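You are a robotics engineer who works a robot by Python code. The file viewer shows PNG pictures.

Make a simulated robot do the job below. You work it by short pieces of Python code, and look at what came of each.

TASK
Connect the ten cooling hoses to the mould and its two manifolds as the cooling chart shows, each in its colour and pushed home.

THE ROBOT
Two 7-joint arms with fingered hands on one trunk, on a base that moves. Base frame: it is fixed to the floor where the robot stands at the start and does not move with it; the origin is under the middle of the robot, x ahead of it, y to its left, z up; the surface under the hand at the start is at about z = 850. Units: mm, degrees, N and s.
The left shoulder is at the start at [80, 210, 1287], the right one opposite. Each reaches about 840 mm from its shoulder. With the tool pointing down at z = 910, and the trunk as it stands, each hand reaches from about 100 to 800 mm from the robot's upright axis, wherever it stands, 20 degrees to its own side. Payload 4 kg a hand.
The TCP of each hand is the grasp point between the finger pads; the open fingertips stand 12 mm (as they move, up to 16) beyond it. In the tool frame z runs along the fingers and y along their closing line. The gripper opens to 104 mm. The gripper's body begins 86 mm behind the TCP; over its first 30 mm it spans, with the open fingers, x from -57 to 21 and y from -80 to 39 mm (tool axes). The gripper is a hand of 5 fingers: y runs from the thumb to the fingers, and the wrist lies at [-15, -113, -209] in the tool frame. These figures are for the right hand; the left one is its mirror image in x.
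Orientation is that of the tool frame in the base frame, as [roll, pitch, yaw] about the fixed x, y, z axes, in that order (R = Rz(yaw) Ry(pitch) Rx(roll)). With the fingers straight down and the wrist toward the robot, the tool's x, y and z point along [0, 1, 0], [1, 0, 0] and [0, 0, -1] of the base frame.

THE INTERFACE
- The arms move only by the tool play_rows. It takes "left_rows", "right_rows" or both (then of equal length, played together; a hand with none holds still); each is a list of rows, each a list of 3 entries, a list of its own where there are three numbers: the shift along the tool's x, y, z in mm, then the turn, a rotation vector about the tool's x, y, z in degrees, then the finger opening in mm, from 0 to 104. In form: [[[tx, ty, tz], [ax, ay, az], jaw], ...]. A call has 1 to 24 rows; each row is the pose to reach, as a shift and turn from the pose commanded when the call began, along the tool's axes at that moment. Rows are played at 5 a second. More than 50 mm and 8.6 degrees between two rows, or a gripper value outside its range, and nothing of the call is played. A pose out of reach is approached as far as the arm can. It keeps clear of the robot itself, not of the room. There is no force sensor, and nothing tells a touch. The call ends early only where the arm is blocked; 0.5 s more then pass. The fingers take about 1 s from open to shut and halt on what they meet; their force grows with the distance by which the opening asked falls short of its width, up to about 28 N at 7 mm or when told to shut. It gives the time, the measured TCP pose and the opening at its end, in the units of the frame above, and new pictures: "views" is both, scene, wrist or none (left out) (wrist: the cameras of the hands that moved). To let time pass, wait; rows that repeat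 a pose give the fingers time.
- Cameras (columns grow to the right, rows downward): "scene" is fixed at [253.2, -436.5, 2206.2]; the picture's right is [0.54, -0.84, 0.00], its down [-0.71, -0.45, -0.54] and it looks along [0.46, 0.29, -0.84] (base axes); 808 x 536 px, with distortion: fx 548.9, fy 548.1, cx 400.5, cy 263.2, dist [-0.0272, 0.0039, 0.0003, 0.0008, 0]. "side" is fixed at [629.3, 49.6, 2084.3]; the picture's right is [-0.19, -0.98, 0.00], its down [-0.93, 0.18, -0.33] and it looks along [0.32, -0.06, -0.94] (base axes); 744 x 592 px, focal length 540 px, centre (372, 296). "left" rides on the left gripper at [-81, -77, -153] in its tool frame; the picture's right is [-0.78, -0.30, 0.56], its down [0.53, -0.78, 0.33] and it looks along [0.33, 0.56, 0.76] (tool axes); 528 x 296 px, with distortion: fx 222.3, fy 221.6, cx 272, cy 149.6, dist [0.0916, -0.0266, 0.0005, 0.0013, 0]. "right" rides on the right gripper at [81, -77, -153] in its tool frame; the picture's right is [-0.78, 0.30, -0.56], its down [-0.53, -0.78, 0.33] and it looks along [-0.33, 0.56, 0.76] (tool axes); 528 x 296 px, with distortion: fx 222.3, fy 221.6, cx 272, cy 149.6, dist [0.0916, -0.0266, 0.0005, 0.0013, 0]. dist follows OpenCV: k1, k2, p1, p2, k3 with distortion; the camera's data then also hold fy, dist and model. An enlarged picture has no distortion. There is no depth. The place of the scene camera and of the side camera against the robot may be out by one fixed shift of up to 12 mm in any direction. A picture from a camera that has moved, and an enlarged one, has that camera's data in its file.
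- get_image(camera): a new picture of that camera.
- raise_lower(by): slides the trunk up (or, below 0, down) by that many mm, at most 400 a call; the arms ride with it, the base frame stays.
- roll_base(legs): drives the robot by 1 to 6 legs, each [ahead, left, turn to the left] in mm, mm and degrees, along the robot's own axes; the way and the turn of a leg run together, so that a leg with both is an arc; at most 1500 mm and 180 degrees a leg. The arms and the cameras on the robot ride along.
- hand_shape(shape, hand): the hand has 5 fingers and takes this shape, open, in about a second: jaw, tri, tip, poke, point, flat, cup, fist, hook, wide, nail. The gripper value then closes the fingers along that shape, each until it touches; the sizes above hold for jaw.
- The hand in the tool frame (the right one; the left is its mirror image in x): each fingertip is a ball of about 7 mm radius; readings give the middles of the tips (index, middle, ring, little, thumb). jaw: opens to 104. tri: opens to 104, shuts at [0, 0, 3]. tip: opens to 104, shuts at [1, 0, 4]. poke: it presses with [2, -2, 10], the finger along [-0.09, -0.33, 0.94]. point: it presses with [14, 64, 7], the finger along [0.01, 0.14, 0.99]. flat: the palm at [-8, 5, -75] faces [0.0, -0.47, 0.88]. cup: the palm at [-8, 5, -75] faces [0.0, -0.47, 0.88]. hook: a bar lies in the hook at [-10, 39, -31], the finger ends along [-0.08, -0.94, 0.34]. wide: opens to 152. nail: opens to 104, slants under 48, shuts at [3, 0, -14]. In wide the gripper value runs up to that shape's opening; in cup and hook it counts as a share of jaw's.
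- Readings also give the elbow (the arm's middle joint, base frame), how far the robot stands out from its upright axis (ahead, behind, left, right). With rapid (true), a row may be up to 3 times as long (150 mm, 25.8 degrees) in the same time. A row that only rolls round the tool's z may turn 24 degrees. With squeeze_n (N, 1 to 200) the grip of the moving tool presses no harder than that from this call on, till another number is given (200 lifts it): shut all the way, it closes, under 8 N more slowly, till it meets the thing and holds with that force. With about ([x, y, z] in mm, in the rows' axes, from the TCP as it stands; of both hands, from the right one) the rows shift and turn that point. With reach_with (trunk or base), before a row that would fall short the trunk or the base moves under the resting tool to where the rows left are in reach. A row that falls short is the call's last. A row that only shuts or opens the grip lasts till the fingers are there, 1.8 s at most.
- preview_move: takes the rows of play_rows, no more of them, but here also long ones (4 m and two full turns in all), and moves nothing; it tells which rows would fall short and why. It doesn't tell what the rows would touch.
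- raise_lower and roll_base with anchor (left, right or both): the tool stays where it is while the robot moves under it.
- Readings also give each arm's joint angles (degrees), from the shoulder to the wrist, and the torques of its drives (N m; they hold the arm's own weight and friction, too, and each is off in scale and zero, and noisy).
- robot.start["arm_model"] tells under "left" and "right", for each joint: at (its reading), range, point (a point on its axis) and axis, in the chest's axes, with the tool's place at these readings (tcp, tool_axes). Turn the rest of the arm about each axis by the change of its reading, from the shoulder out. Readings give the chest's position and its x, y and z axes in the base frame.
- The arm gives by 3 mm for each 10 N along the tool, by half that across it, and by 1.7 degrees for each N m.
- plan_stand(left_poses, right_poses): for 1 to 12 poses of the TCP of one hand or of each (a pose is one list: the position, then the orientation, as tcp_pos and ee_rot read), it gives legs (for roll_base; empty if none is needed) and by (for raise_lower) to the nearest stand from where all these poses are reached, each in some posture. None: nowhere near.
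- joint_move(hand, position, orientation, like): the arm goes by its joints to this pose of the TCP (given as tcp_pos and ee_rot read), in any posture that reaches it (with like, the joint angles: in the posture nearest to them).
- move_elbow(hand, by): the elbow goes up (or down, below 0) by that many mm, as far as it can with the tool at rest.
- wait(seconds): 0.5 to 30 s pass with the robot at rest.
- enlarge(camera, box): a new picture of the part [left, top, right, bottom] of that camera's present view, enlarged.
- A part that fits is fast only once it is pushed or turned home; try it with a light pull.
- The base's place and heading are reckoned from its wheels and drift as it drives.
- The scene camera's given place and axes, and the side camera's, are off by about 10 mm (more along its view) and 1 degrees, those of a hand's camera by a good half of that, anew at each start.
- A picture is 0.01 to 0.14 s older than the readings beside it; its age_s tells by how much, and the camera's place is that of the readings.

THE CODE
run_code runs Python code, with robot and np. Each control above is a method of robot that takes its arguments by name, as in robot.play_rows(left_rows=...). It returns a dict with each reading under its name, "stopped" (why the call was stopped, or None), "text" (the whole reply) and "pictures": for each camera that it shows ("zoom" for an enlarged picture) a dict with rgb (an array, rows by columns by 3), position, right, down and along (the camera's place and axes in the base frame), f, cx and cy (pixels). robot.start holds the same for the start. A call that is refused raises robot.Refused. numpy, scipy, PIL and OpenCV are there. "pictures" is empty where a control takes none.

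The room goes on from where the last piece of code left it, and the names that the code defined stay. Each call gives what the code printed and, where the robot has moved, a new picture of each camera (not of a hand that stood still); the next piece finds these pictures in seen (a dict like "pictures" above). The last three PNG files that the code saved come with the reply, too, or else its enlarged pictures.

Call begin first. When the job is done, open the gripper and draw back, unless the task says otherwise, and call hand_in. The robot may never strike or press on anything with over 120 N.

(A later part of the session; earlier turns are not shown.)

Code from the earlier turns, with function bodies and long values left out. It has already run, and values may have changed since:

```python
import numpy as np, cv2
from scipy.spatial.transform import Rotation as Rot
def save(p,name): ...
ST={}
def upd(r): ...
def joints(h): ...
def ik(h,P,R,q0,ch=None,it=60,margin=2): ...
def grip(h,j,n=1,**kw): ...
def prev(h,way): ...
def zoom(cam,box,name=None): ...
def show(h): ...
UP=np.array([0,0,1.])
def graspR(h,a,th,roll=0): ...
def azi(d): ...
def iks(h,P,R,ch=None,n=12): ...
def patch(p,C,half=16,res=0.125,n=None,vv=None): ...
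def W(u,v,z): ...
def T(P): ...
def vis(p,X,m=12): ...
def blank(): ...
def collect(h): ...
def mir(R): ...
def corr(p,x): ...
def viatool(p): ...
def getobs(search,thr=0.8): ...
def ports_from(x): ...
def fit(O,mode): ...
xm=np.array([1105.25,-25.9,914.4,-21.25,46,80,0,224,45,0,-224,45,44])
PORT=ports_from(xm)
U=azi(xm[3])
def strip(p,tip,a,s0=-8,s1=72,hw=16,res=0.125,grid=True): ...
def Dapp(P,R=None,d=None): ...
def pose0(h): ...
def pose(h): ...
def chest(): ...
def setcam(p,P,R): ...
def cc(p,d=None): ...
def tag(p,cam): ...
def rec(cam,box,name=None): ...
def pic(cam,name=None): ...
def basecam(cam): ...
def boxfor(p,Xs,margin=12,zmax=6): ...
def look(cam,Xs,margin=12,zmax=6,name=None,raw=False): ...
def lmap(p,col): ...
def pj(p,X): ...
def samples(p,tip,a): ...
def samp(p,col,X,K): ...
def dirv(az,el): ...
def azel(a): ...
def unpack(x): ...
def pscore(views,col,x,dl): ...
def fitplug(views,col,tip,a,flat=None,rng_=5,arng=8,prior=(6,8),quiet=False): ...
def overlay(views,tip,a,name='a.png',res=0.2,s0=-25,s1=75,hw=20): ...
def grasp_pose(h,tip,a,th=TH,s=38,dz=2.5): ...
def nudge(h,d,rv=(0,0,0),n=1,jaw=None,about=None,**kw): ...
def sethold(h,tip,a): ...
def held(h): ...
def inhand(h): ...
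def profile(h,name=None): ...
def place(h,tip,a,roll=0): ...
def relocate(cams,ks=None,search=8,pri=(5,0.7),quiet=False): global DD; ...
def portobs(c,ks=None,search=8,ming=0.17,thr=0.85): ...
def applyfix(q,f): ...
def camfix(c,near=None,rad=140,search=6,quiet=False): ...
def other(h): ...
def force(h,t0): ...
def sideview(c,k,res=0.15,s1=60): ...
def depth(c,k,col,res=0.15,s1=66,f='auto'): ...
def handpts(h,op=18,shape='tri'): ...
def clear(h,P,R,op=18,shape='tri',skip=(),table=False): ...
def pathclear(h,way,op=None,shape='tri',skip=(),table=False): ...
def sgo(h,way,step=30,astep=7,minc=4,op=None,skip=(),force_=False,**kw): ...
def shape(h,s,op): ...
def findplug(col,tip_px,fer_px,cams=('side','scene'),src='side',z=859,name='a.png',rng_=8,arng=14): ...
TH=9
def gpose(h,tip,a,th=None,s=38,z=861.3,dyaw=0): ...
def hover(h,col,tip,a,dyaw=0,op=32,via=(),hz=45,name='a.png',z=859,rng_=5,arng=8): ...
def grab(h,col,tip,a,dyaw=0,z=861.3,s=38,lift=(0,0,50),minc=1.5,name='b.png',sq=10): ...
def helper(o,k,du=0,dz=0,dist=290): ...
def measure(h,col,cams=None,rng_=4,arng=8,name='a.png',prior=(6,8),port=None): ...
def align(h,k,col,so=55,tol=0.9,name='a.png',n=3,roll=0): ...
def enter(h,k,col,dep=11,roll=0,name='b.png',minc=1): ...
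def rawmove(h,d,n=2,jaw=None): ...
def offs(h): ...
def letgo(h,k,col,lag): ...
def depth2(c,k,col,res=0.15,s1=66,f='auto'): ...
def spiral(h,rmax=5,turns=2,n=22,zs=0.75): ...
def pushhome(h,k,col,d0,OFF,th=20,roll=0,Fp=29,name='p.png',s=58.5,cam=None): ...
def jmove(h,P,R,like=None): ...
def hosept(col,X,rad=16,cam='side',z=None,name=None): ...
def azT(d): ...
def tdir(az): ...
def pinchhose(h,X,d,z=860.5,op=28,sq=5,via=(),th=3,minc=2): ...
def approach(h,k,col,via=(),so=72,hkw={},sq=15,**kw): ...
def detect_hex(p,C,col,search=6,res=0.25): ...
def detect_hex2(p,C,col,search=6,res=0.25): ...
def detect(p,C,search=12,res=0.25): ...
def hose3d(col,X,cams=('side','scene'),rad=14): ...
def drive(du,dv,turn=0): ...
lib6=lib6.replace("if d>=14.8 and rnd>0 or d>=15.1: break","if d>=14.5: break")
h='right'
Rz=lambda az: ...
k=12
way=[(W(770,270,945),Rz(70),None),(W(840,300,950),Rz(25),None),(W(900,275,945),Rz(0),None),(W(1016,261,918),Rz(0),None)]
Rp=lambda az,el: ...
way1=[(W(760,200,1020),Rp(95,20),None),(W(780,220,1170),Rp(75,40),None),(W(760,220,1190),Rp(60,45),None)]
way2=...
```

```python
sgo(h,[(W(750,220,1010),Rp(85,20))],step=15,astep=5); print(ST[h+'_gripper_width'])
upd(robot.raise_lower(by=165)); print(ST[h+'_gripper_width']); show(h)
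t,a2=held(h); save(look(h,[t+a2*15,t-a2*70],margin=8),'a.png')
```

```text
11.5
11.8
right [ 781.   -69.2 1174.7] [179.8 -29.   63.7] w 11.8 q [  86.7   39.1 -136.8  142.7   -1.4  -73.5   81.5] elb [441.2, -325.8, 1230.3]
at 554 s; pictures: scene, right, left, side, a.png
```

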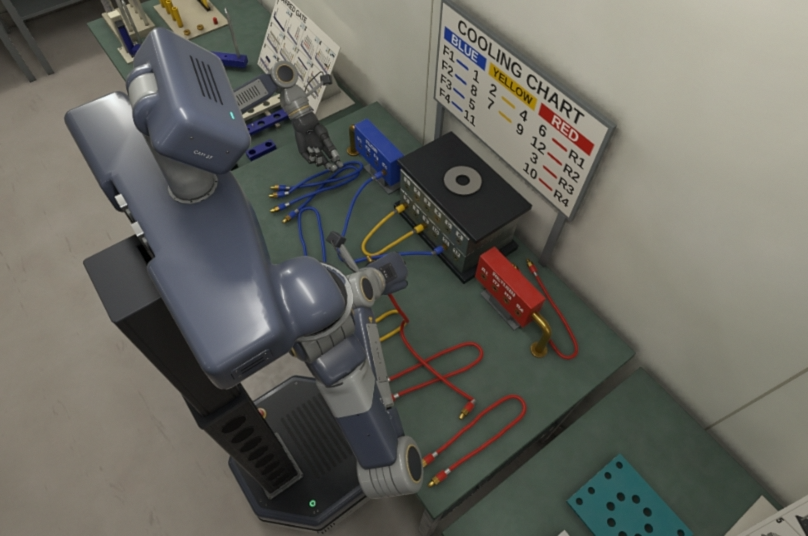

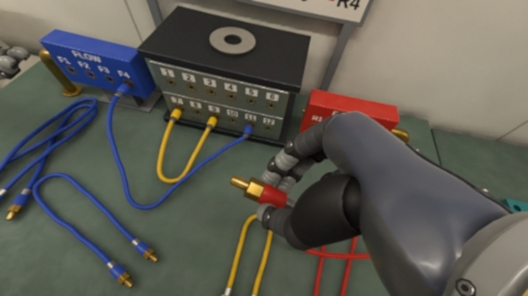

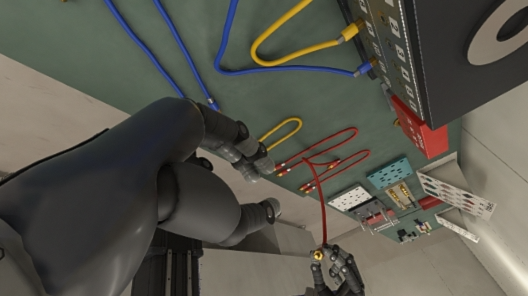

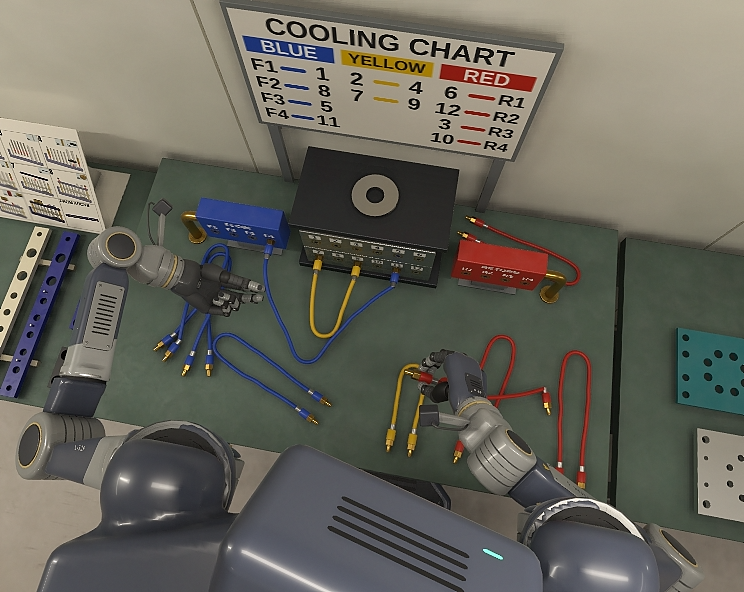

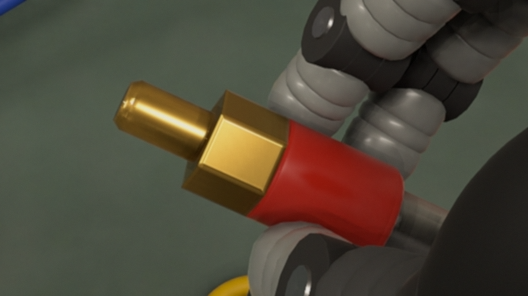

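```python
upd(robot.raise_lower(by=-60))
way=[(W(850,250,1095),Rp(35,15),None)]
print(prev(h,way).split('\n')[0]); sgo(h,way,step=15,astep=6)
upd(robot.raise_lower(by=-105)); show(h); print(ST['chest position'])
way=[(W(915,261,950),Rz(0),None),(W(1016,261,918),Rz(0),None)]
print(prev(h,way).split('\n')[0])
sgo(h,way[:1],step=15,astep=6); show(h)
```

```text
every row is in reach
right [882.1 -76.5 991.6] [-179.6  -24.2   13.4] w 10.4 q [  76.8  -22.  -119.2  111.   -58.1  -93.9   85.2] elb [513.5, -33.5, 1011.7]
[517.3, 86.7, 1293.2]
right hand would fall short: row 2 (row 2: joint 1, 2 at its end (1 is at the shoulder); short by 88.0 mm and 0.0 degrees; another posture of the arm reaches the last pose; with reach_with the robot looks for a place from which the rows are in reach)
right [949.4 -87.8 946.6] [179.9  -8.9 -20.9] w 10.5 q [ 106.1  -55.  -115.7   66.2  -85.8  -97.9  106.3] elb [642.3, 64.9, 1112.0]
at 564 s; pictures: scene, right, left, side
```

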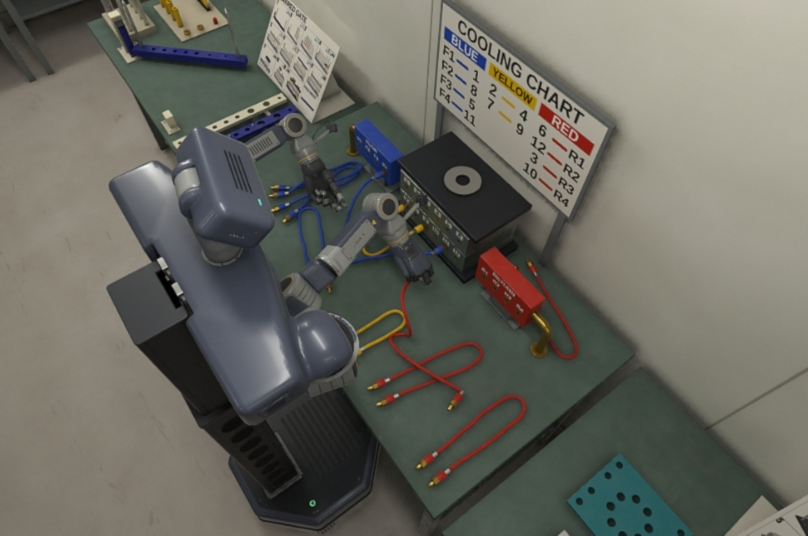

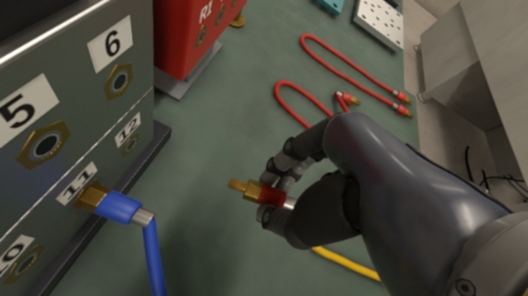

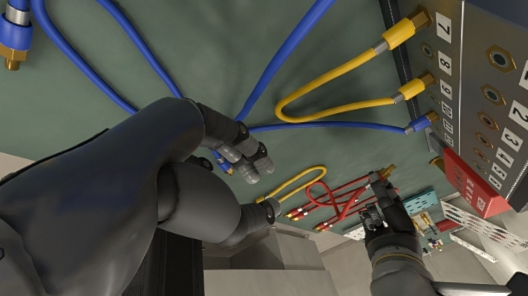

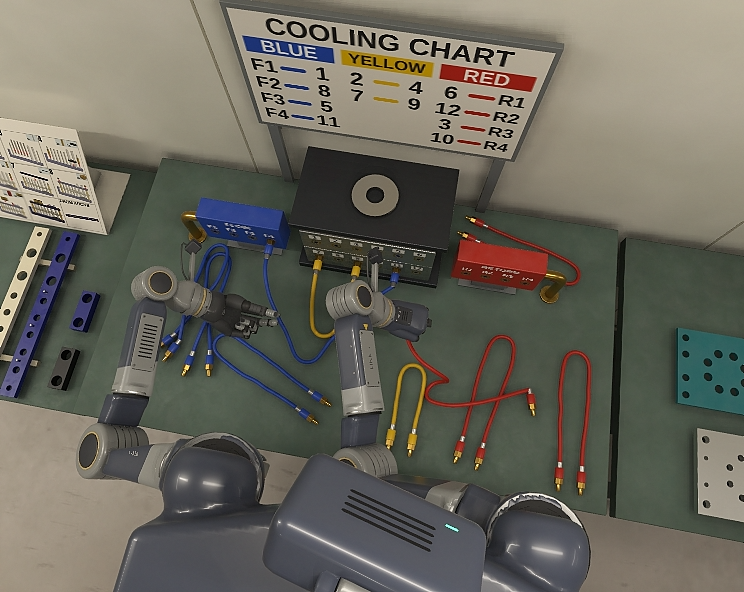

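```python
way=[(W(885,225,900),Rz(5),None),(W(885,215,864),Rz(5),None)]
print(prev(h,way).split('\n')[0]); sgo(h,way,step=10)
grip(h,28,2); sgo(h,[(W(870,200,930),Rz(5)),(W(800,130,1040),Rp(30,15))]); show(h)
def iklike(h,P,R,q0):
    q,e,el=ik(h,P,R,q0); return q
q=iklike(h,*pose(h),[-10,10,-10,110,-40,-90,80]); print(q)
jmove(h,*pose(h),like=q); show(h)
```

```text
every row is in reach
right [ 793.4 -167.7 1040.3] [-179.7  -24.     8.8] w 28.4 q [ 54.6 -25.3 -87.6 136.4 -60.2 -94.2  67. ] elb [461.7, -18.9, 1020.8]
[ -46.7    0.4    4.7  136.1  -45.2 -113.    82.8]
right [ 794.1 -166.2 1039.6] [-179.6  -23.9    8.7] w 28.4 q [ -42.7    1.9   -0.5  136.2  -46.3 -115.2   82.2] elb [502.3, -143.8, 992.7]
at 574 s; pictures: scene, right, side
```

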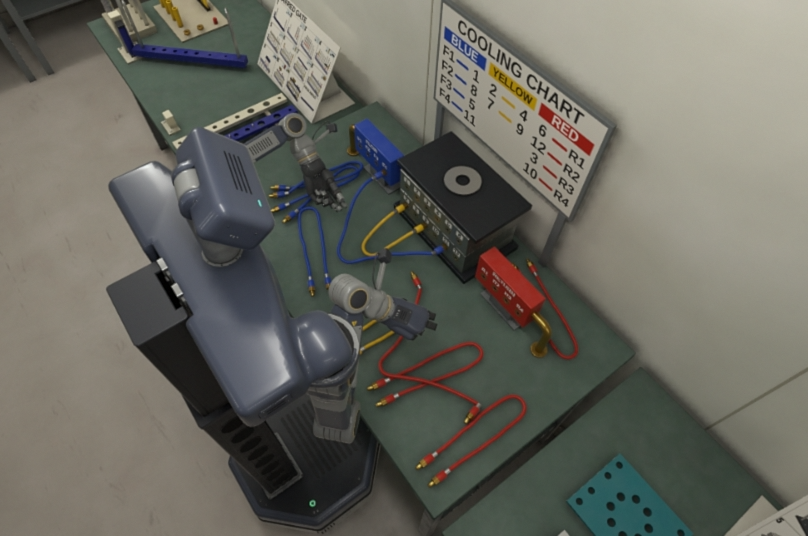

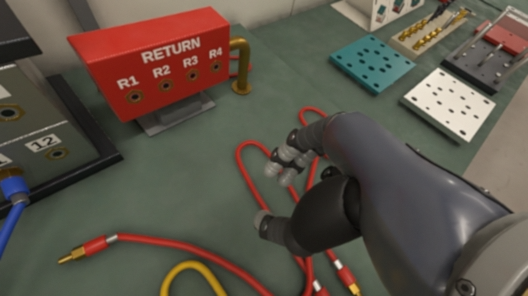

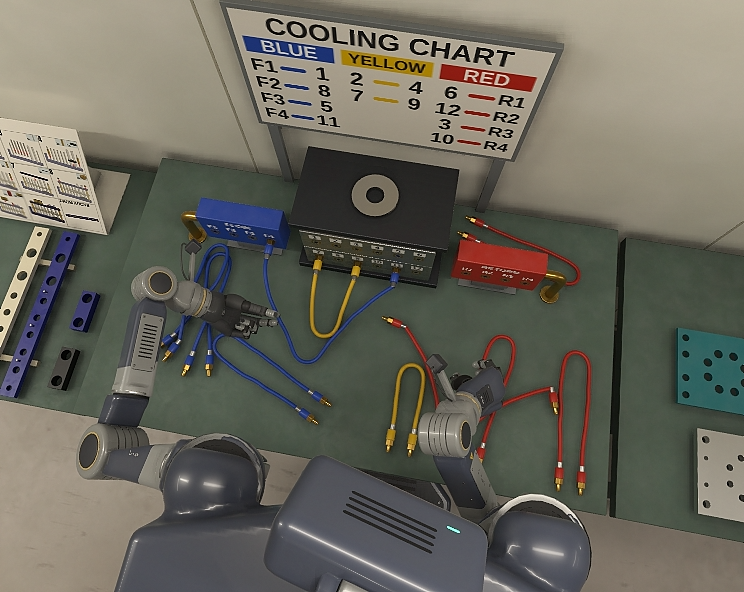

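```python
tip,a_=findplug('red',(381,318),(403,326),name='c.png',rng_=10)
tip,a_=hover(h,'red',tip,a_,name='c.png',via=[(W(880,230,1000),Rz(55))]); show(h)
ok=grab(h,'red',tip,a_,lift=(0,0,60))
if ok:
    approach(h,k,'red',hkw=dict(dist=280,dz=30)); show(h)
```

```text
plug tip [935.  322.5 859. ] az 76.8 el -0.1 sd [0.1 0.1 0.1 0.3 0.3] [('side', 55, 0.17), ('scene', 47, 0.34)]
plug tip [933.4 324.  859. ] az 77.6 el 0.0 sd [0.1 0.1 0.1 0.4 0.3] [('right', 57, 0.17)]
right [965.7 -71.1 905.9] [-179.7   -8.7   55.7] w 31.6 q [-38.8  16.    2.8  92.8 -23.2 -78.2  50.7] elb [577.4, -115.8, 995.9]
  at [926.7 284.4 862.7] err [-1.5  1.9 -1.4]
  width 13.0 13.0 [[9.0, 11.5, 4.2], [-8.6, 13.6, 4.5], [-0.3, -15.0, 3.4]]
  fix right [ 1.4 -0.5 -0.6] [0.03, 0.05, -0.2] [(10, 0.79), (5, 0.92), (6, 0.92), (12, 0.87), ('R1', 0.95)] res 0.07
  fix left [ 1.5 -0.2  0.8] [0.11, -0.15, -0.07] [(4, 0.85), (10, 0.86), (5, 0.89), (6, 0.87), (12, 0.83), ('R1', 0.92)] res 0.19
plug tip [968.2 262.4 912.2] az 1.5 el -1.6 sd [0.1 0.1 0.3 0.5 0.7] [('right', 48, 0.17), ('left', 36, 0.06)]
   sleeve mid in tool [ 1.2 -1.2  6.2] tilt 10.8 yaw -1.7 w 11.4
   tip-port [-71.3   0.9  -2.2]
right [959.3 -93.8 919.2] [179.8  -9.2 -21.4] w 11.4 q [ -47.6   40.9   10.7   59.9  -44.3 -114.2  120.2] elb [674.6, -53.0, 1048.2]
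at 587 s; pictures: scene, right, left, side, c.png, b.png, a.png
```

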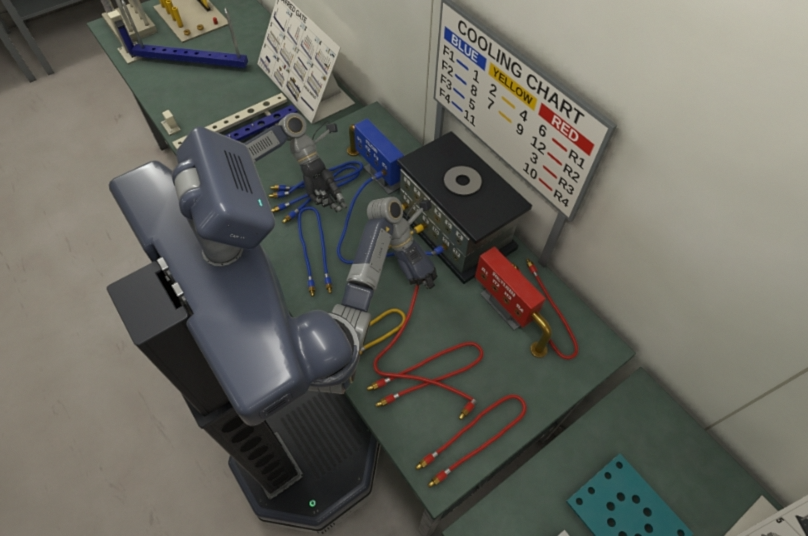

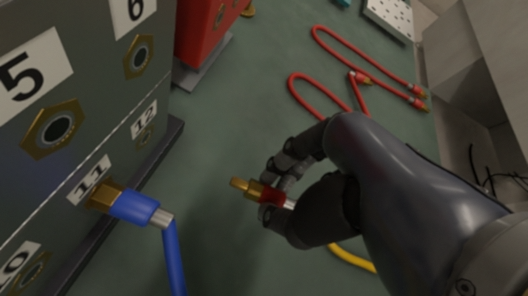

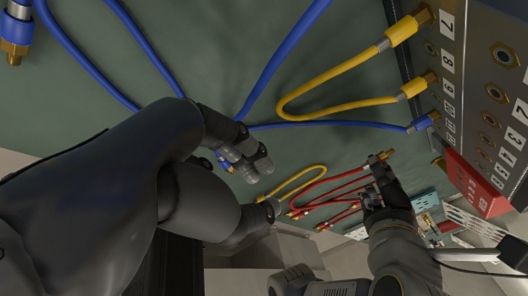

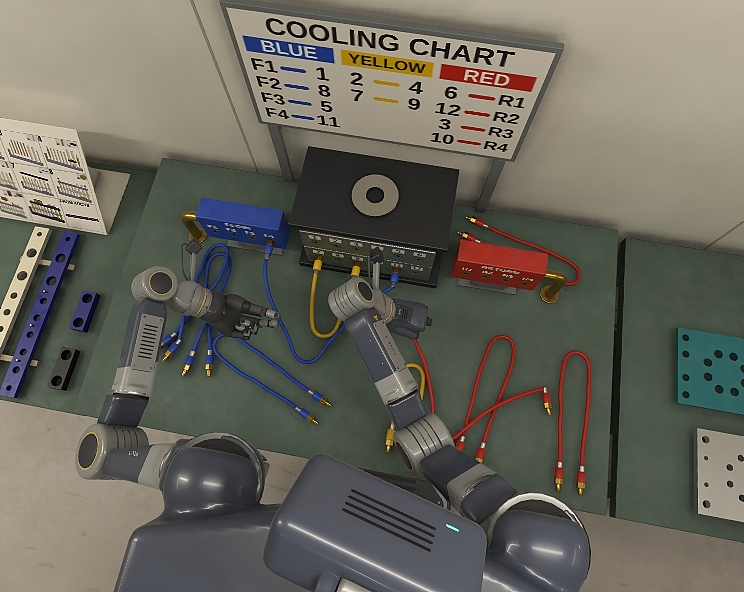

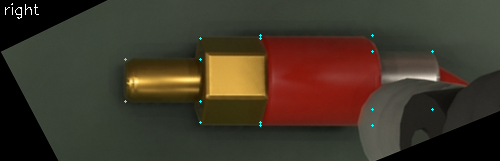

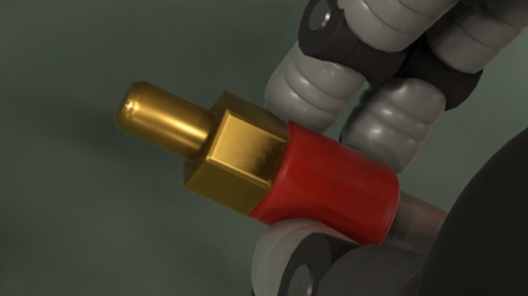

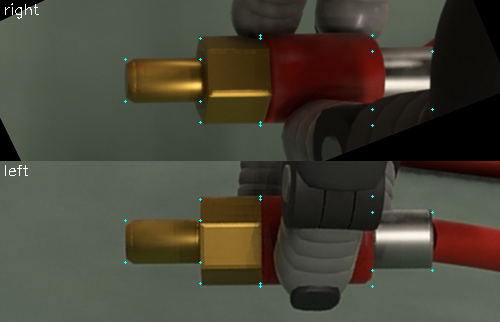

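```python
def finish(h,k,col,so=62,**kw):
    if not align(h,k,col,so=so): print('not aligned'); return None
    d,lag=enter(h,k,col)
    if d<7: print('NOT ENTERED',d,lag); return None
    OFF=offs(h); d=letgo(h,k,col,lag)
    if d<6: print('SLIPPED BACK'); return None
    return pushhome(h,k,col,d,OFF,**kw)
d=finish(h,k,'red')
```

```text
fix right [ 1.1 -2.   0.1] [0.06, 0.07, -0.16] [(6, 0.9), (12, 0.8), ('R1', 0.94)] res 0.10
  fix left [ 1.4 -0.1  0.7] [0.1, -0.13, -0.02] [(4, 0.86), (10, 0.85), (5, 0.89), (6, 0.85), (12, 0.85), ('R1', 0.93)] res 0.15
plug tip [977.6 261.3 914.6] az 0.1 el 0.8 sd [0.1 0.1 0.3 0.4 0.6] [('right', 48, 0.14), ('left', 36, 0.04)]
   sleeve mid in tool [-0.4  0.1  4.1] tilt 9.9 yaw -1.6 w 12.3
   tip-port [-61.9  -0.1   0.2]
  clear (8.7, 11)
plug tip [1035.7  259.4  915. ] az -0.7 el 0.5 sd [0.5 3.1 1.4 2.1 1. ] [('left', 27, 0.14)]
  gap 3.8 dz -1.5
  enter [(np.float64(6.8), 7.9, 1, -1, -1), (np.float64(10.8), 10.3, 5, 0, -1), (np.float64(13.8), 10.3, 9, 0, -1), (np.float64(15.8), 15.5, 7, 0, -1), (np.float64(17.8), 15.7, 10, 0, -1), (np.float64(19.8), 15.0, 14, 0, -2)] depth 9.4
  released depth 9.4
  pinch err [-0.3  1.   0.1] w 7.6 [[1.2, 10.6, 4.6], [1.4, -10.5, 3.4]] [0.9 0.3 0.4]
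   [('push', 16.0, 5.3, [25.0, 0.0, 1.0], np.float64(8.7)), ('wig', 5.7, [23.0, -0.0, -1.0]), ('push', 19.0, 6.1, [28.0, -0.0, -0.0], np.float64(10.6)), ('wig', 7.2, [27.0, 0.0, -1.0]), ('push', 19.0, 7.2, [27.0, 0.0, -1.0], np.float64(12.0)), ('wig', 11.0, [20.0, -1.0, -1.0]), ('push', 22.6, 11.4, [28.0, -3.0, -1.0], np.float64(15.4))] [[0.1, 10.9, 4.4], [-2.6, -7.5, 1.2]]
  DEPTH 12 15.8 15.3
at 629 s; pictures: scene, right, side, a.png, b.png, p.png
```

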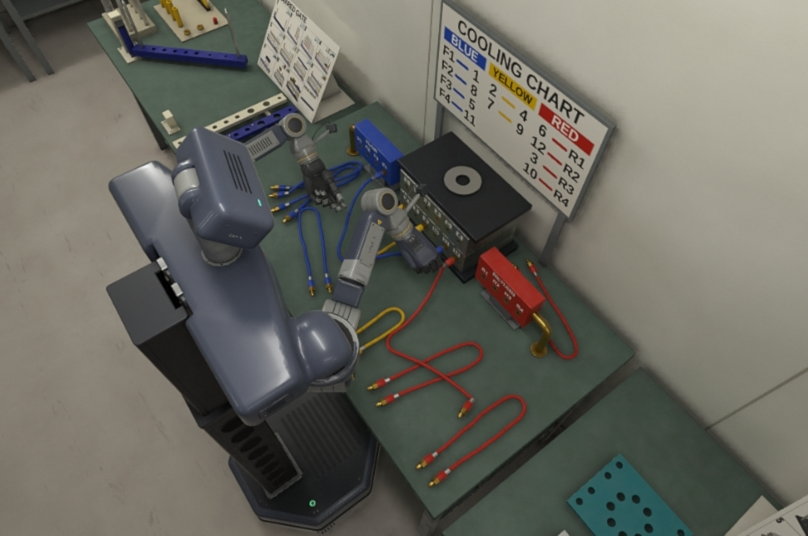

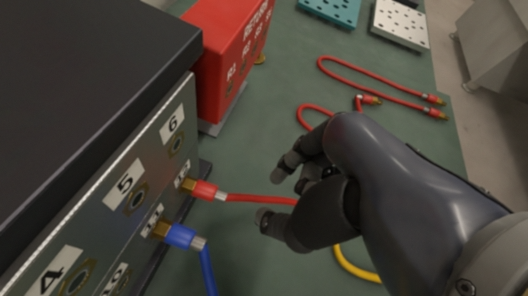

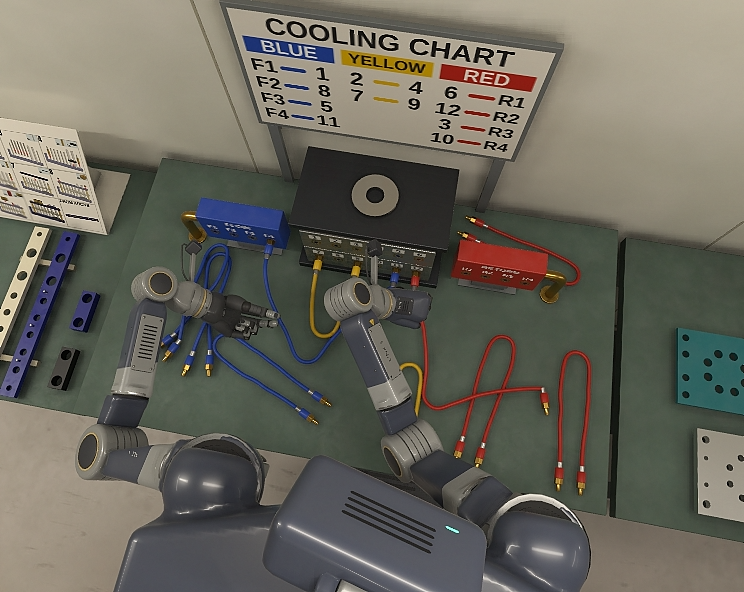

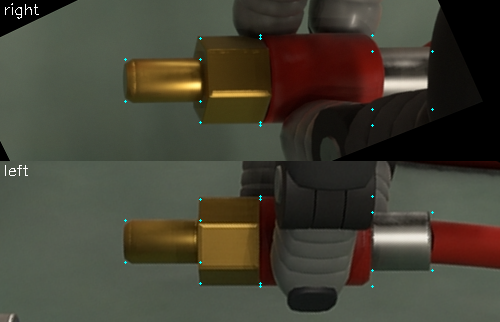

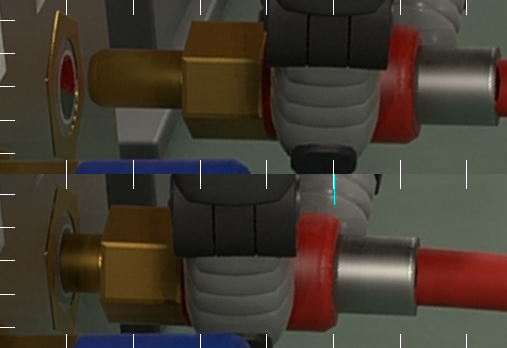

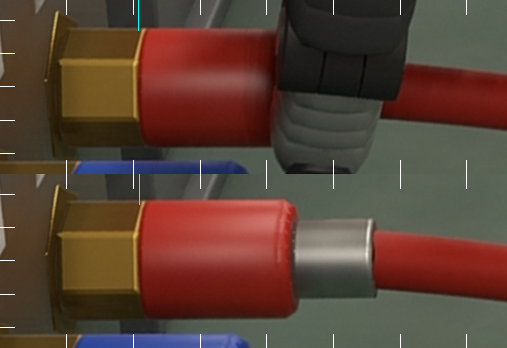

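```python
lib6=lib6.replace("ab.append((p+V*r*np.cos(t)+UP*r*zs*np.sin(t),R,JAW[h]))","ab.append((p+V*(r*np.cos(t)+2.2)*(1 if h=='right' else -1)+UP*r*zs*np.sin(t),R,JAW[h]))").replace("rmax=5.5+rnd*0.5","rmax=5.0+rnd*0.7"); open('lib6.py','w').write(lib6); exec(lib6)
sgo('right',[(W(860,100,1040),graspR('right',tdir(30),15))]); shape('right','tri',20)
sgo('right',[(W(850,-50,1030),graspR('right',U,0,roll=85))]); show('right')
h='left'; Rz=lambda az:graspR(h,tdir(az),TH)
sgo(h,[(W(860,480,1080),graspR(h,tdir(-60),5,roll=30)),(W(860,400,1040),Rz(-110))]); grip(h,28); show(h)
drive(0,-115)
k='R2'; sgo('right',[helper('right',k,dz=20,dist=300)])
f=camfix('right')
```

```text
right [ 774.8 -355.  1029.9] [-94.8  -0.2 -21.2] w 20.9 q [   9.3   86.2  111.9   75.4  -87.4 -115.9    5.1] elb [785.0, -274.6, 1275.0]
left [ 946.1   60.5 1038. ] [-179.9    8.6   48.6] w 26.3 q [ 64.9  72.8 -93.4 124.7  55.3 -63.8  45.1] elb [859.2, 467.5, 1203.7]
base [450.  158.4   0. ] -20.8
  fix right [-1.9 -0.8 -2.1] [0.11, 0.17, -0.16] [(5, 0.77), ('R1', 0.86), ('R2', 0.91), ('R3', 0.94), ('R4', 0.96)] res 0.58
at 647 s; pictures: scene, right, left, side, 1265_zoom.png, 1266_zoom.png, 1267_zoom.png
```

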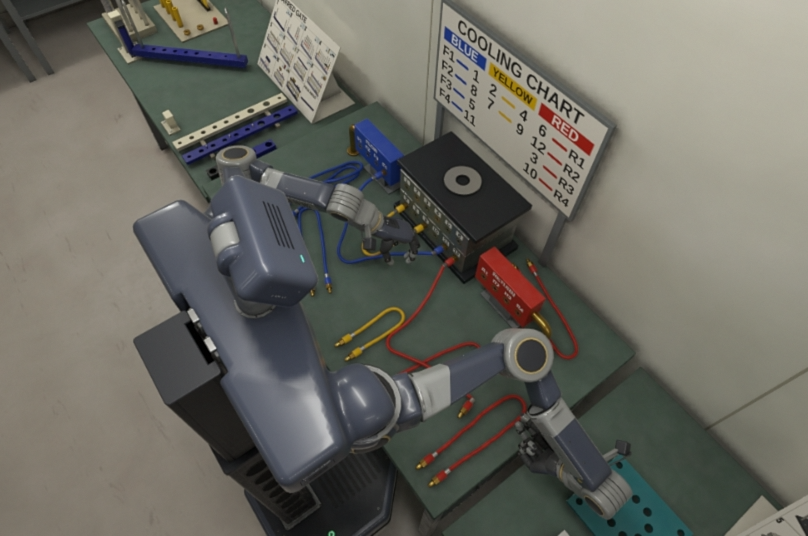

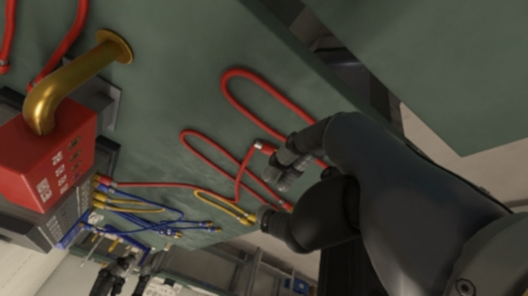

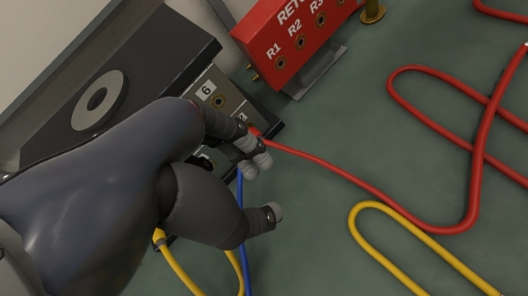

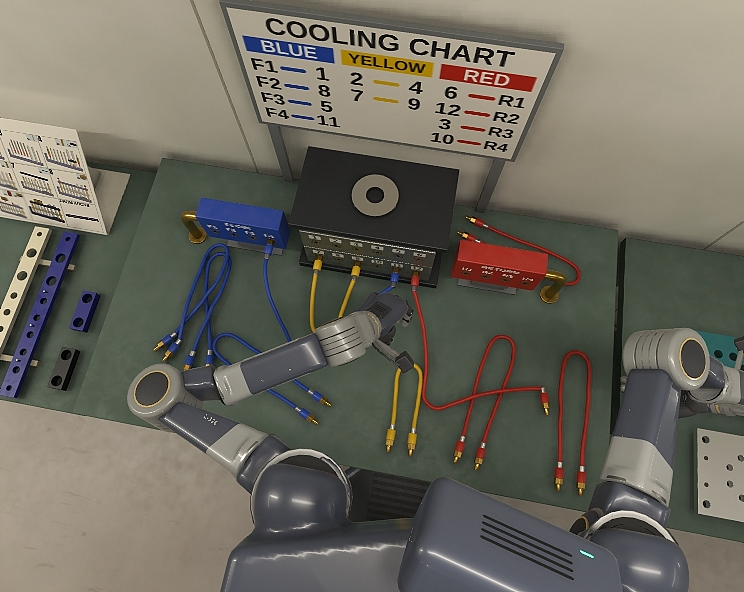

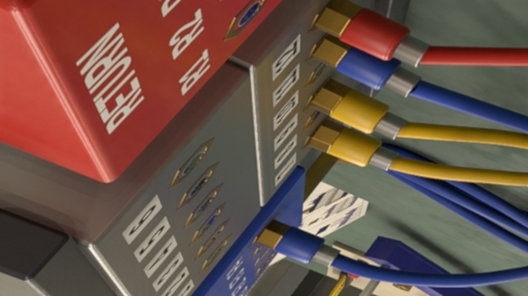

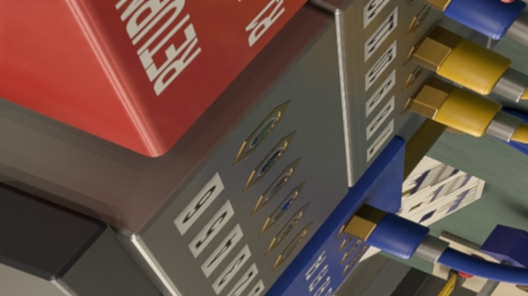

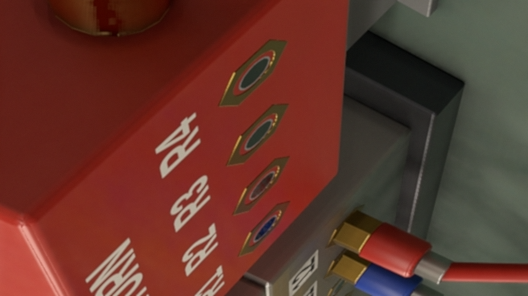

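```python
HQ=[73,27,-62,94,75,-105,98]
def tohelper(o,k,**kw):
    Ph,Rh=helper(o,k,**kw); p,R=pose(o)
    if joints(o)[2]<0 and joints(o)[4]>20 and np.degrees(np.linalg.norm(Rot.from_matrix(R.T@Rh).as_rotvec()))<20:
        return sgo(o,[(Ph,Rh)])
    t=T(p); up=W(min(t[0],830),t[1],max(t[2],1130)); sgo(o,[(up,None)])
    Pu=W(800,T(Ph)[1],1130); jmove(o,Pu,Rh,like=HQ); sgo(o,[(Ph,Rh)]); show(o)
tohelper('right',k,dz=20,dist=300)
tip,a_=findplug('red',(547,415),(544,392),name='c.png',rng_=10)
P,R=gpose(h,tip,a_)
way=[(W(830,100,1000),Rz(-140),None),(P+UP*45,R,None),(P,R,None),(P+UP*70,R,None),(W(850,-40,960),Rz(-90),None),(W(930,108,965),Rz(0),None),(W(1016,108,963),Rz(0),None)]
print(prev(h,way).split('\n')[0])
```

```text
right [ 723.1 -486.6 1005. ] [-94.7   0.  -21.3] w 21.0 q [ 84.1  62.1 -82.9  68.2 108.1 -99.2  75.9] elb [386.0, -493.8, 1147.0]
plug tip [776.9 -79.1 859. ] az -166.3 el -0.1 sd [0.1 0.1 0.1 0.2 0.3] [('side', 60, 0.27), ('scene', 49, 0.27)]
every row is in reach
at 656 s; pictures: scene, side, c.png
```

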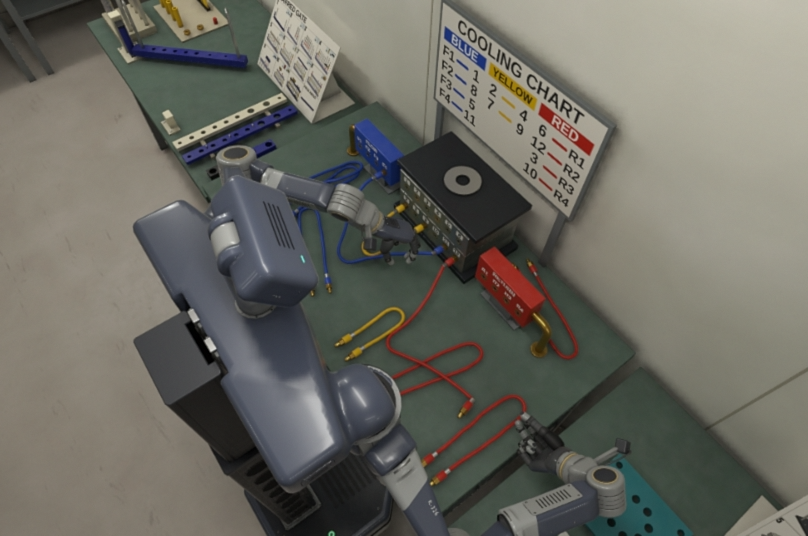

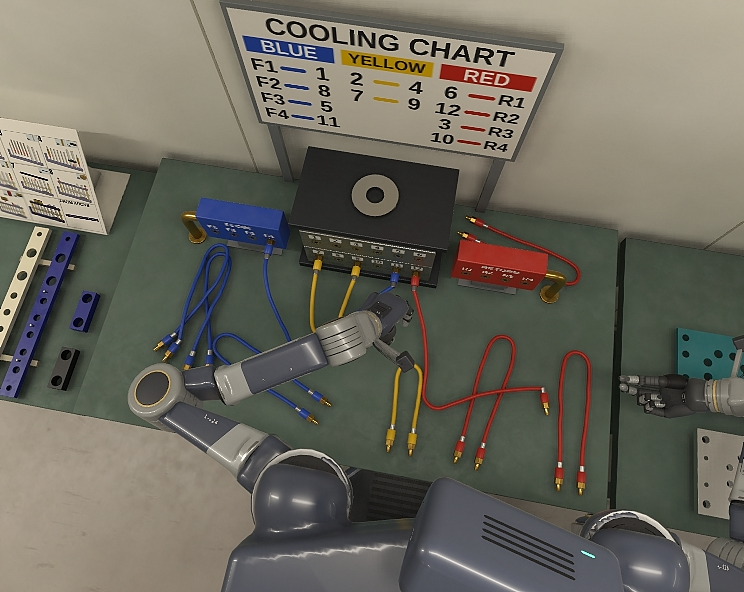

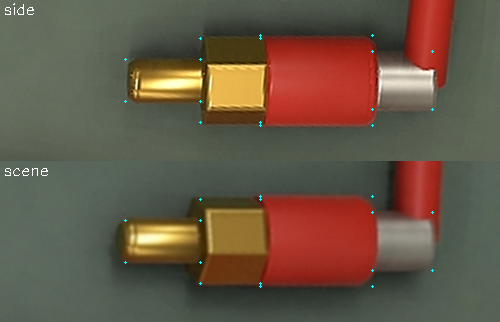

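```python
tip,a_=hover(h,'red',tip,a_,op=28,name='c.png',via=[(W(830,100,1000),Rz(-140))])
ok=grab(h,'red',tip,a_,lift=(0,0,70))
if ok:
    approach(h,k,'red',via=[(W(850,-40,950),Rz(-90))],hkw=dict(dz=20,dist=300)); show(h)
```

```text
plug tip [778.  -79.4 859. ] az -166.2 el 0.0 sd [0.1 0.1 0.1 0.3 0.3] [('left', 52, 0.12)]
  at [815.6 -70.3 864.1] err [-0.2  0.1 -2.8]
  width 12.8 11.9 [[-9.0, 13.5, 4.9], [9.0, 14.9, 3.6], [-0.5, -13.4, 3.0]]
  fix left [-1.2 -3.  -0. ] [-0.04, 0.06, -0.21] [('R2', 0.93), ('R3', 0.94), ('R4', 0.85)] res 0.12
  fix right [-0.7  0.9 -0.1] [-0.09, 0.07, -0.09] [('R1', 0.85), ('R2', 0.89), ('R3', 0.94), ('R4', 0.96)] res 0.37
plug tip [967.9 105.2 956.1] az -1.2 el -3.9 sd [0.1 0.1 0.2 0.4 0.5] [('left', 46, 0.15), ('right', 38, 0.07)]
   sleeve mid in tool [ 1.1 -2.4  6.4] tilt 13.0 yaw -1.1 w 11.6
   tip-port [-71.6  -3.2  -3.3]
left [ 906.1 -236.1  965.2] [179.7   9.1 158.6] w 11.6 q [ -19.8   73.2  -86.4   52.3   54.6 -115.5  162. ] elb [856.8, -26.0, 1200.2]
at 673 s; pictures: scene, left, side, c.png, b.png, a.png
```

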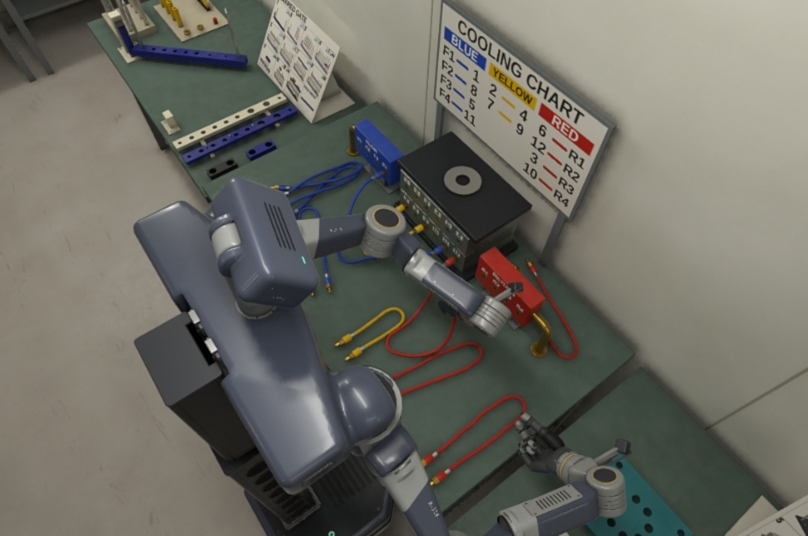

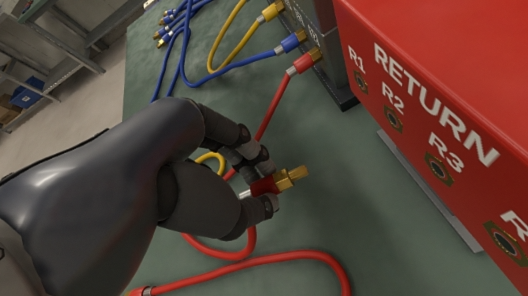

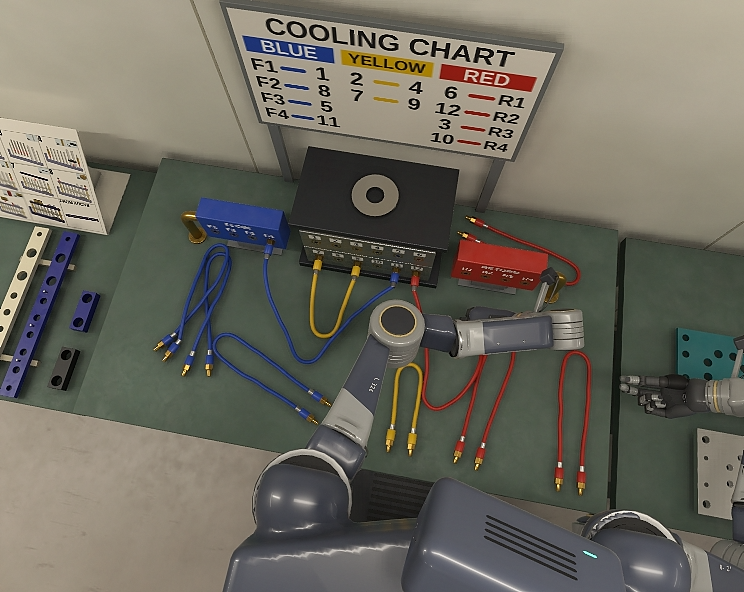

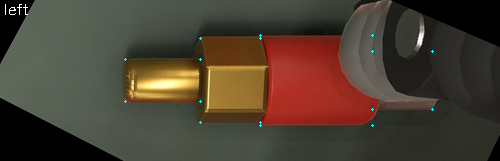

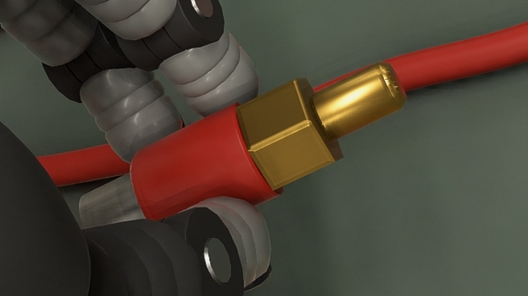

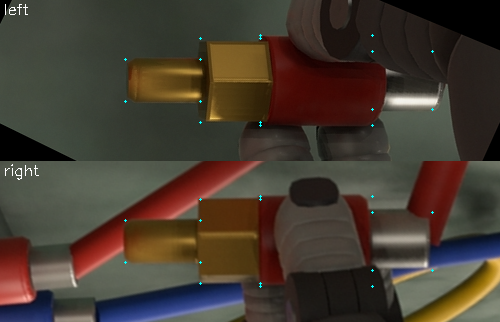

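```python
P,R=place(h,PORT[k]+U*12,U); R20=graspR(h,U,20)
print(prev(h,[(P,R,None),(P-U*60+UP*55,R20,None),(P-U*5,R20,None)]).split('\n')[0])
d=finish(h,k,'red')
```

```text
every row is in reach
  fix left [-1.3 -2.3 -0.1] [-0.02, 0.05, -0.23] [('R2', 0.92), ('R3', 0.93), ('R4', 0.78)] res 0.09
  fix right [-1.   1.  -0.2] [-0.19, 0.11, 0.02] [('R1', 0.86), ('R2', 0.9), ('R3', 0.94), ('R4', 0.97)] res 0.38
plug tip [977.5 108.  959.6] az 0.2 el -0.2 sd [0.1 0.1 0.2 0.3 0.4] [('left', 48, 0.15), ('right', 38, 0.07)]
   sleeve mid in tool [ 0.7 -2.3  5.3] tilt 13.0 yaw -0.9 w 11.6
   tip-port [-62.   -0.4   0.2]
  clear (10.7, 'R')
plug tip [1037.4  109.2  959.9] az -0.4 el 0.7 sd [0.8 1.5 0.5 2.1 0.7] [('right', 27, 0.12)]
  gap 2.1 dz -0.7
  enter [(np.float64(5.1), 5.7, 0, 0, 1), (np.float64(9.1), 8.6, 3, -1, 1), (np.float64(12.1), 10.6, 6, -2, 3), (np.float64(14.1), 11.6, 8, -2, 1), (np.float64(16.1), 14.6, 8, -3, 3)] depth 9.2
  released depth 9.5
  pinch err [ 0.8  0.8 -0.9] w 0.0 [[-0.6, 7.6, 5.6], [-0.1, -12.1, 3.5]] [ 0.6 -1.1 -2. ]
   [('push', 15.7, 4.2, [27.0, -6.0, 0.0], np.float64(10.1)), ('wig', 8.1, [21.0, -2.0, -2.0]), ('push', 20.5, 9.2, [26.0, -5.0, -4.0], np.float64(11.7)), ('wig', 14.9, [15.0, -3.0, -8.0]), ('push', 33.1, 22.8, [26.0, -4.0, -9.0], np.float64(12.6)), ('wig', 30.6, [6.0, -2.0, -15.0]), ('push', 33.1, 30.6, [6.0, -2.0, -15.0], np.float64(16.9))] [[-0.4, 13.1, 6.1], [6.1, -9.4, 3.2]]
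  DEPTH R2 12.5 11.9
at 720 s; pictures: scene, left, side, a.png, b.png, p.png
```

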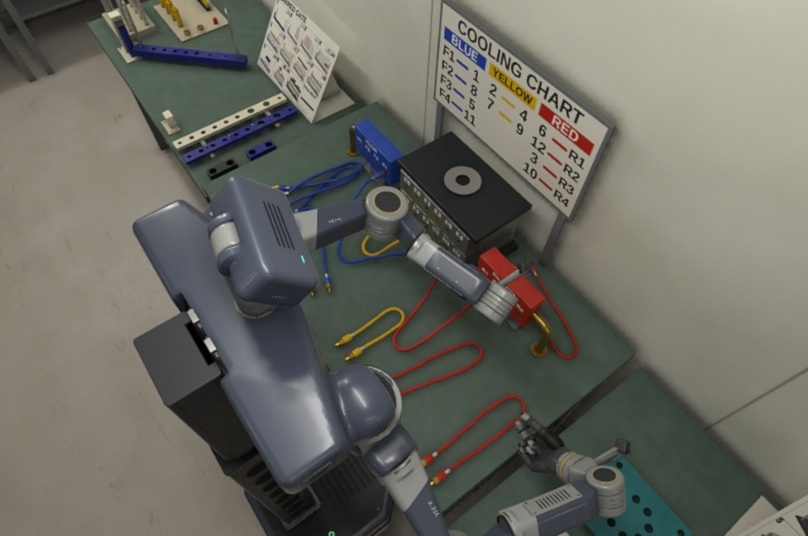

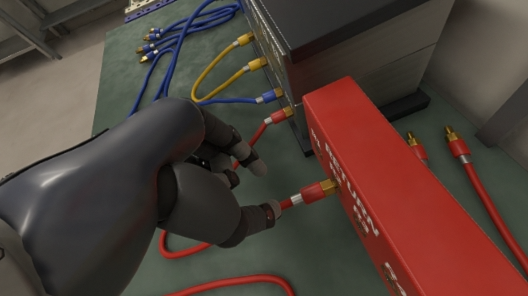

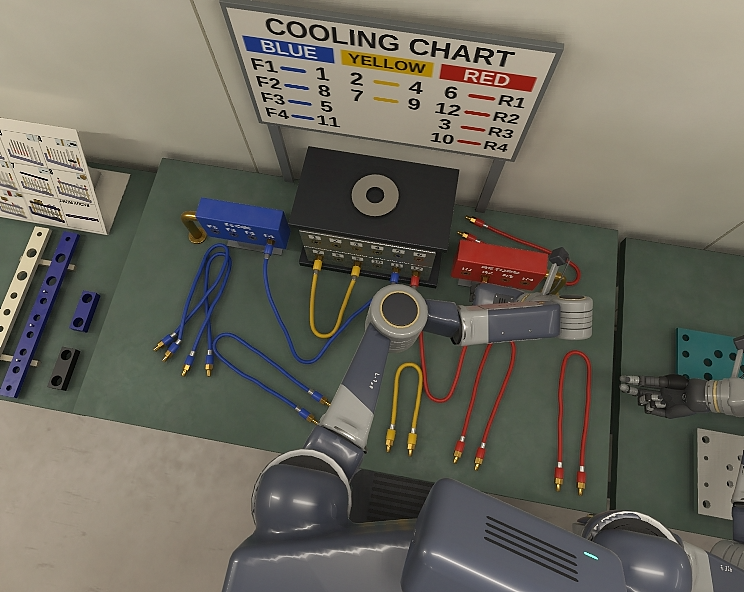

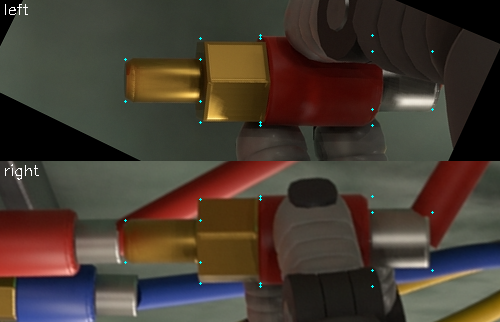

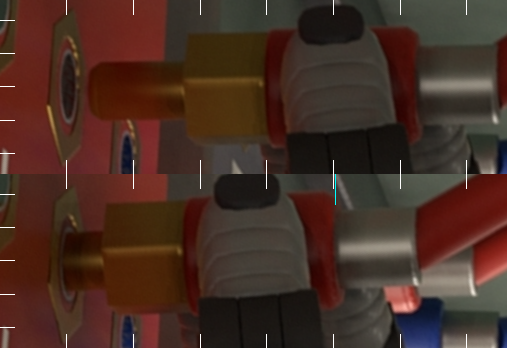

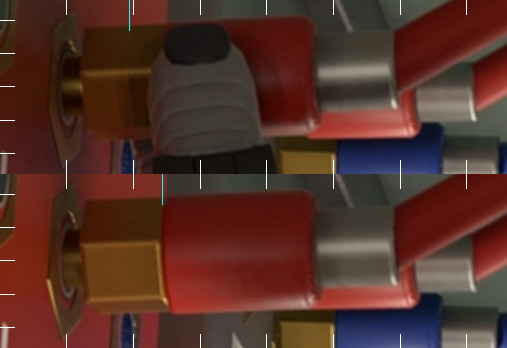

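```python
lib6=lib6.replace("s=57.5,cam=None","s=57.5,cam=None,dz=-2.2").replace("UP*(-1.0)","UP*dz").replace("adv>15.5-d0+15","adv>15.5-d0+11"); open('lib6.py','w').write(lib6); exec(lib6)
d=pushhome(h,k,'red',12.3,offs(h),dz=-2.8)
```

```text
pinch err [ 1.2  1.1 -0.3] w 6.5 [[-1.0, 9.8, 3.7], [-0.3, -10.3, 3.1]] [ 1.  -0.5  2.4]
   [('push', 19.5, 8.3, [27.0, -5.0, 6.0], np.float64(15.0))] [[-1.3, 11.1, 4.2], [4.4, -7.9, 1.9]]
  DEPTH R2 15.7 15.2
at 732 s; pictures: scene, left, side, p.png
```

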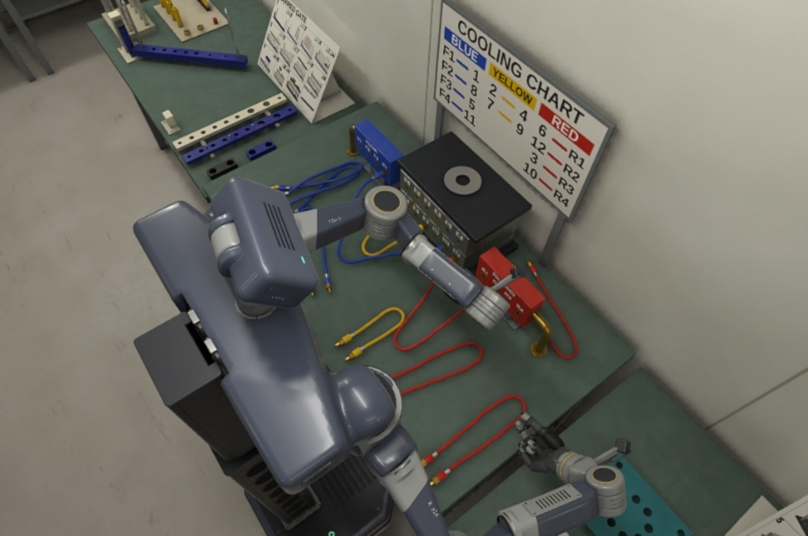

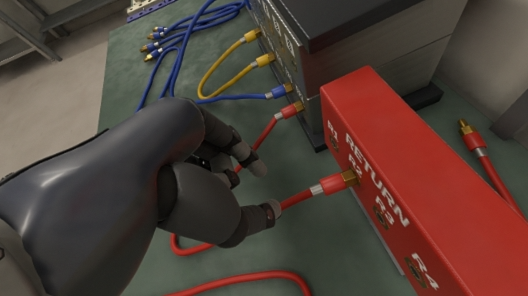

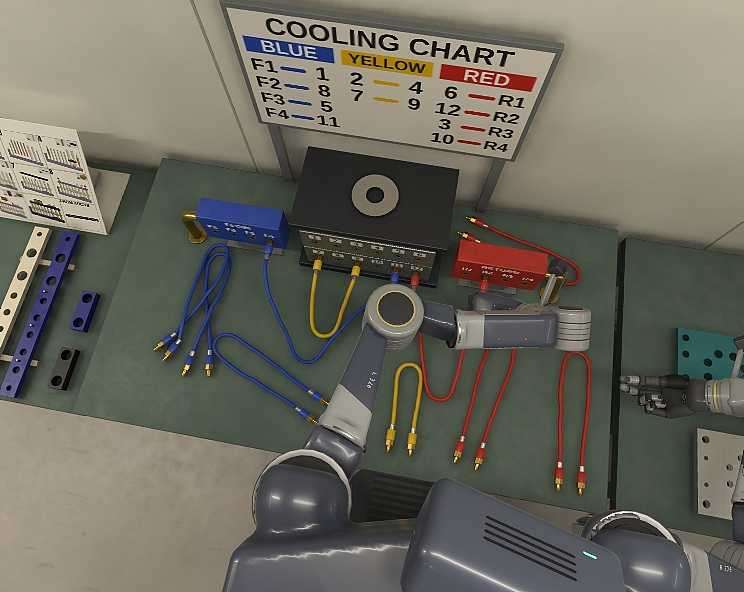

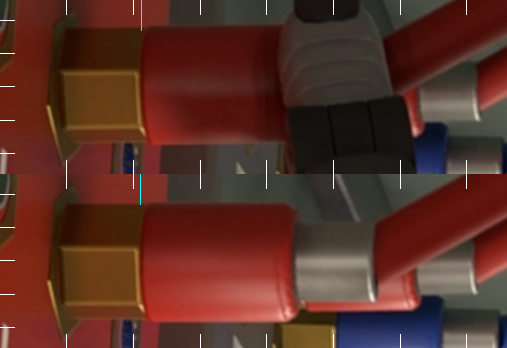

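```python
sgo(h,[(W(880,200,1060),graspR(h,tdir(-40),15))]); shape(h,'tri',30)
sgo(h,[(W(860,350,1060),Rz(-100))]); show(h)
drive(-120,42)
k=10
tip,a_=findplug('red',(455,464),(461,438),name='c.png',rng_=10)
P,R=gpose(h,tip,a_); Rp=lambda az,el:graspR(h,dirv(xm[3]+az,el),TH)
way=[(W(720,200,1000),Rz(-150),None),(P+UP*45,R,None),(P,R,None),(P+UP*70,R,None),(W(700,250,1010),Rp(-170,0),None),(W(760,320,1015),Rp(-150,10),None),(W(770,320,1015),Rp(-90,15),None),(W(800,330,1000),Rp(-30,15),None),(W(920,353,960),Rz(0),None)]
print(prev(h,way).split('\n')[0])
```

```text
left [ 929.1   16.6 1058.5] [179.8   9.   58.5] w 30.5 q [  74.   102.5 -106.3  126.7   62.   -38.4   61. ] elb [787.5, 390.9, 1367.1]
base [329.6 194.4   0. ] -20.9
plug tip [637.1 109.7 859.1] az 170.3 el 0.1 sd [0.1 0.1 0.1 0.2 0.3] [('side', 60, 0.23), ('scene', 51, 0.34)]
every row is in reach
at 741 s; pictures: scene, right, left, side, c.png
```

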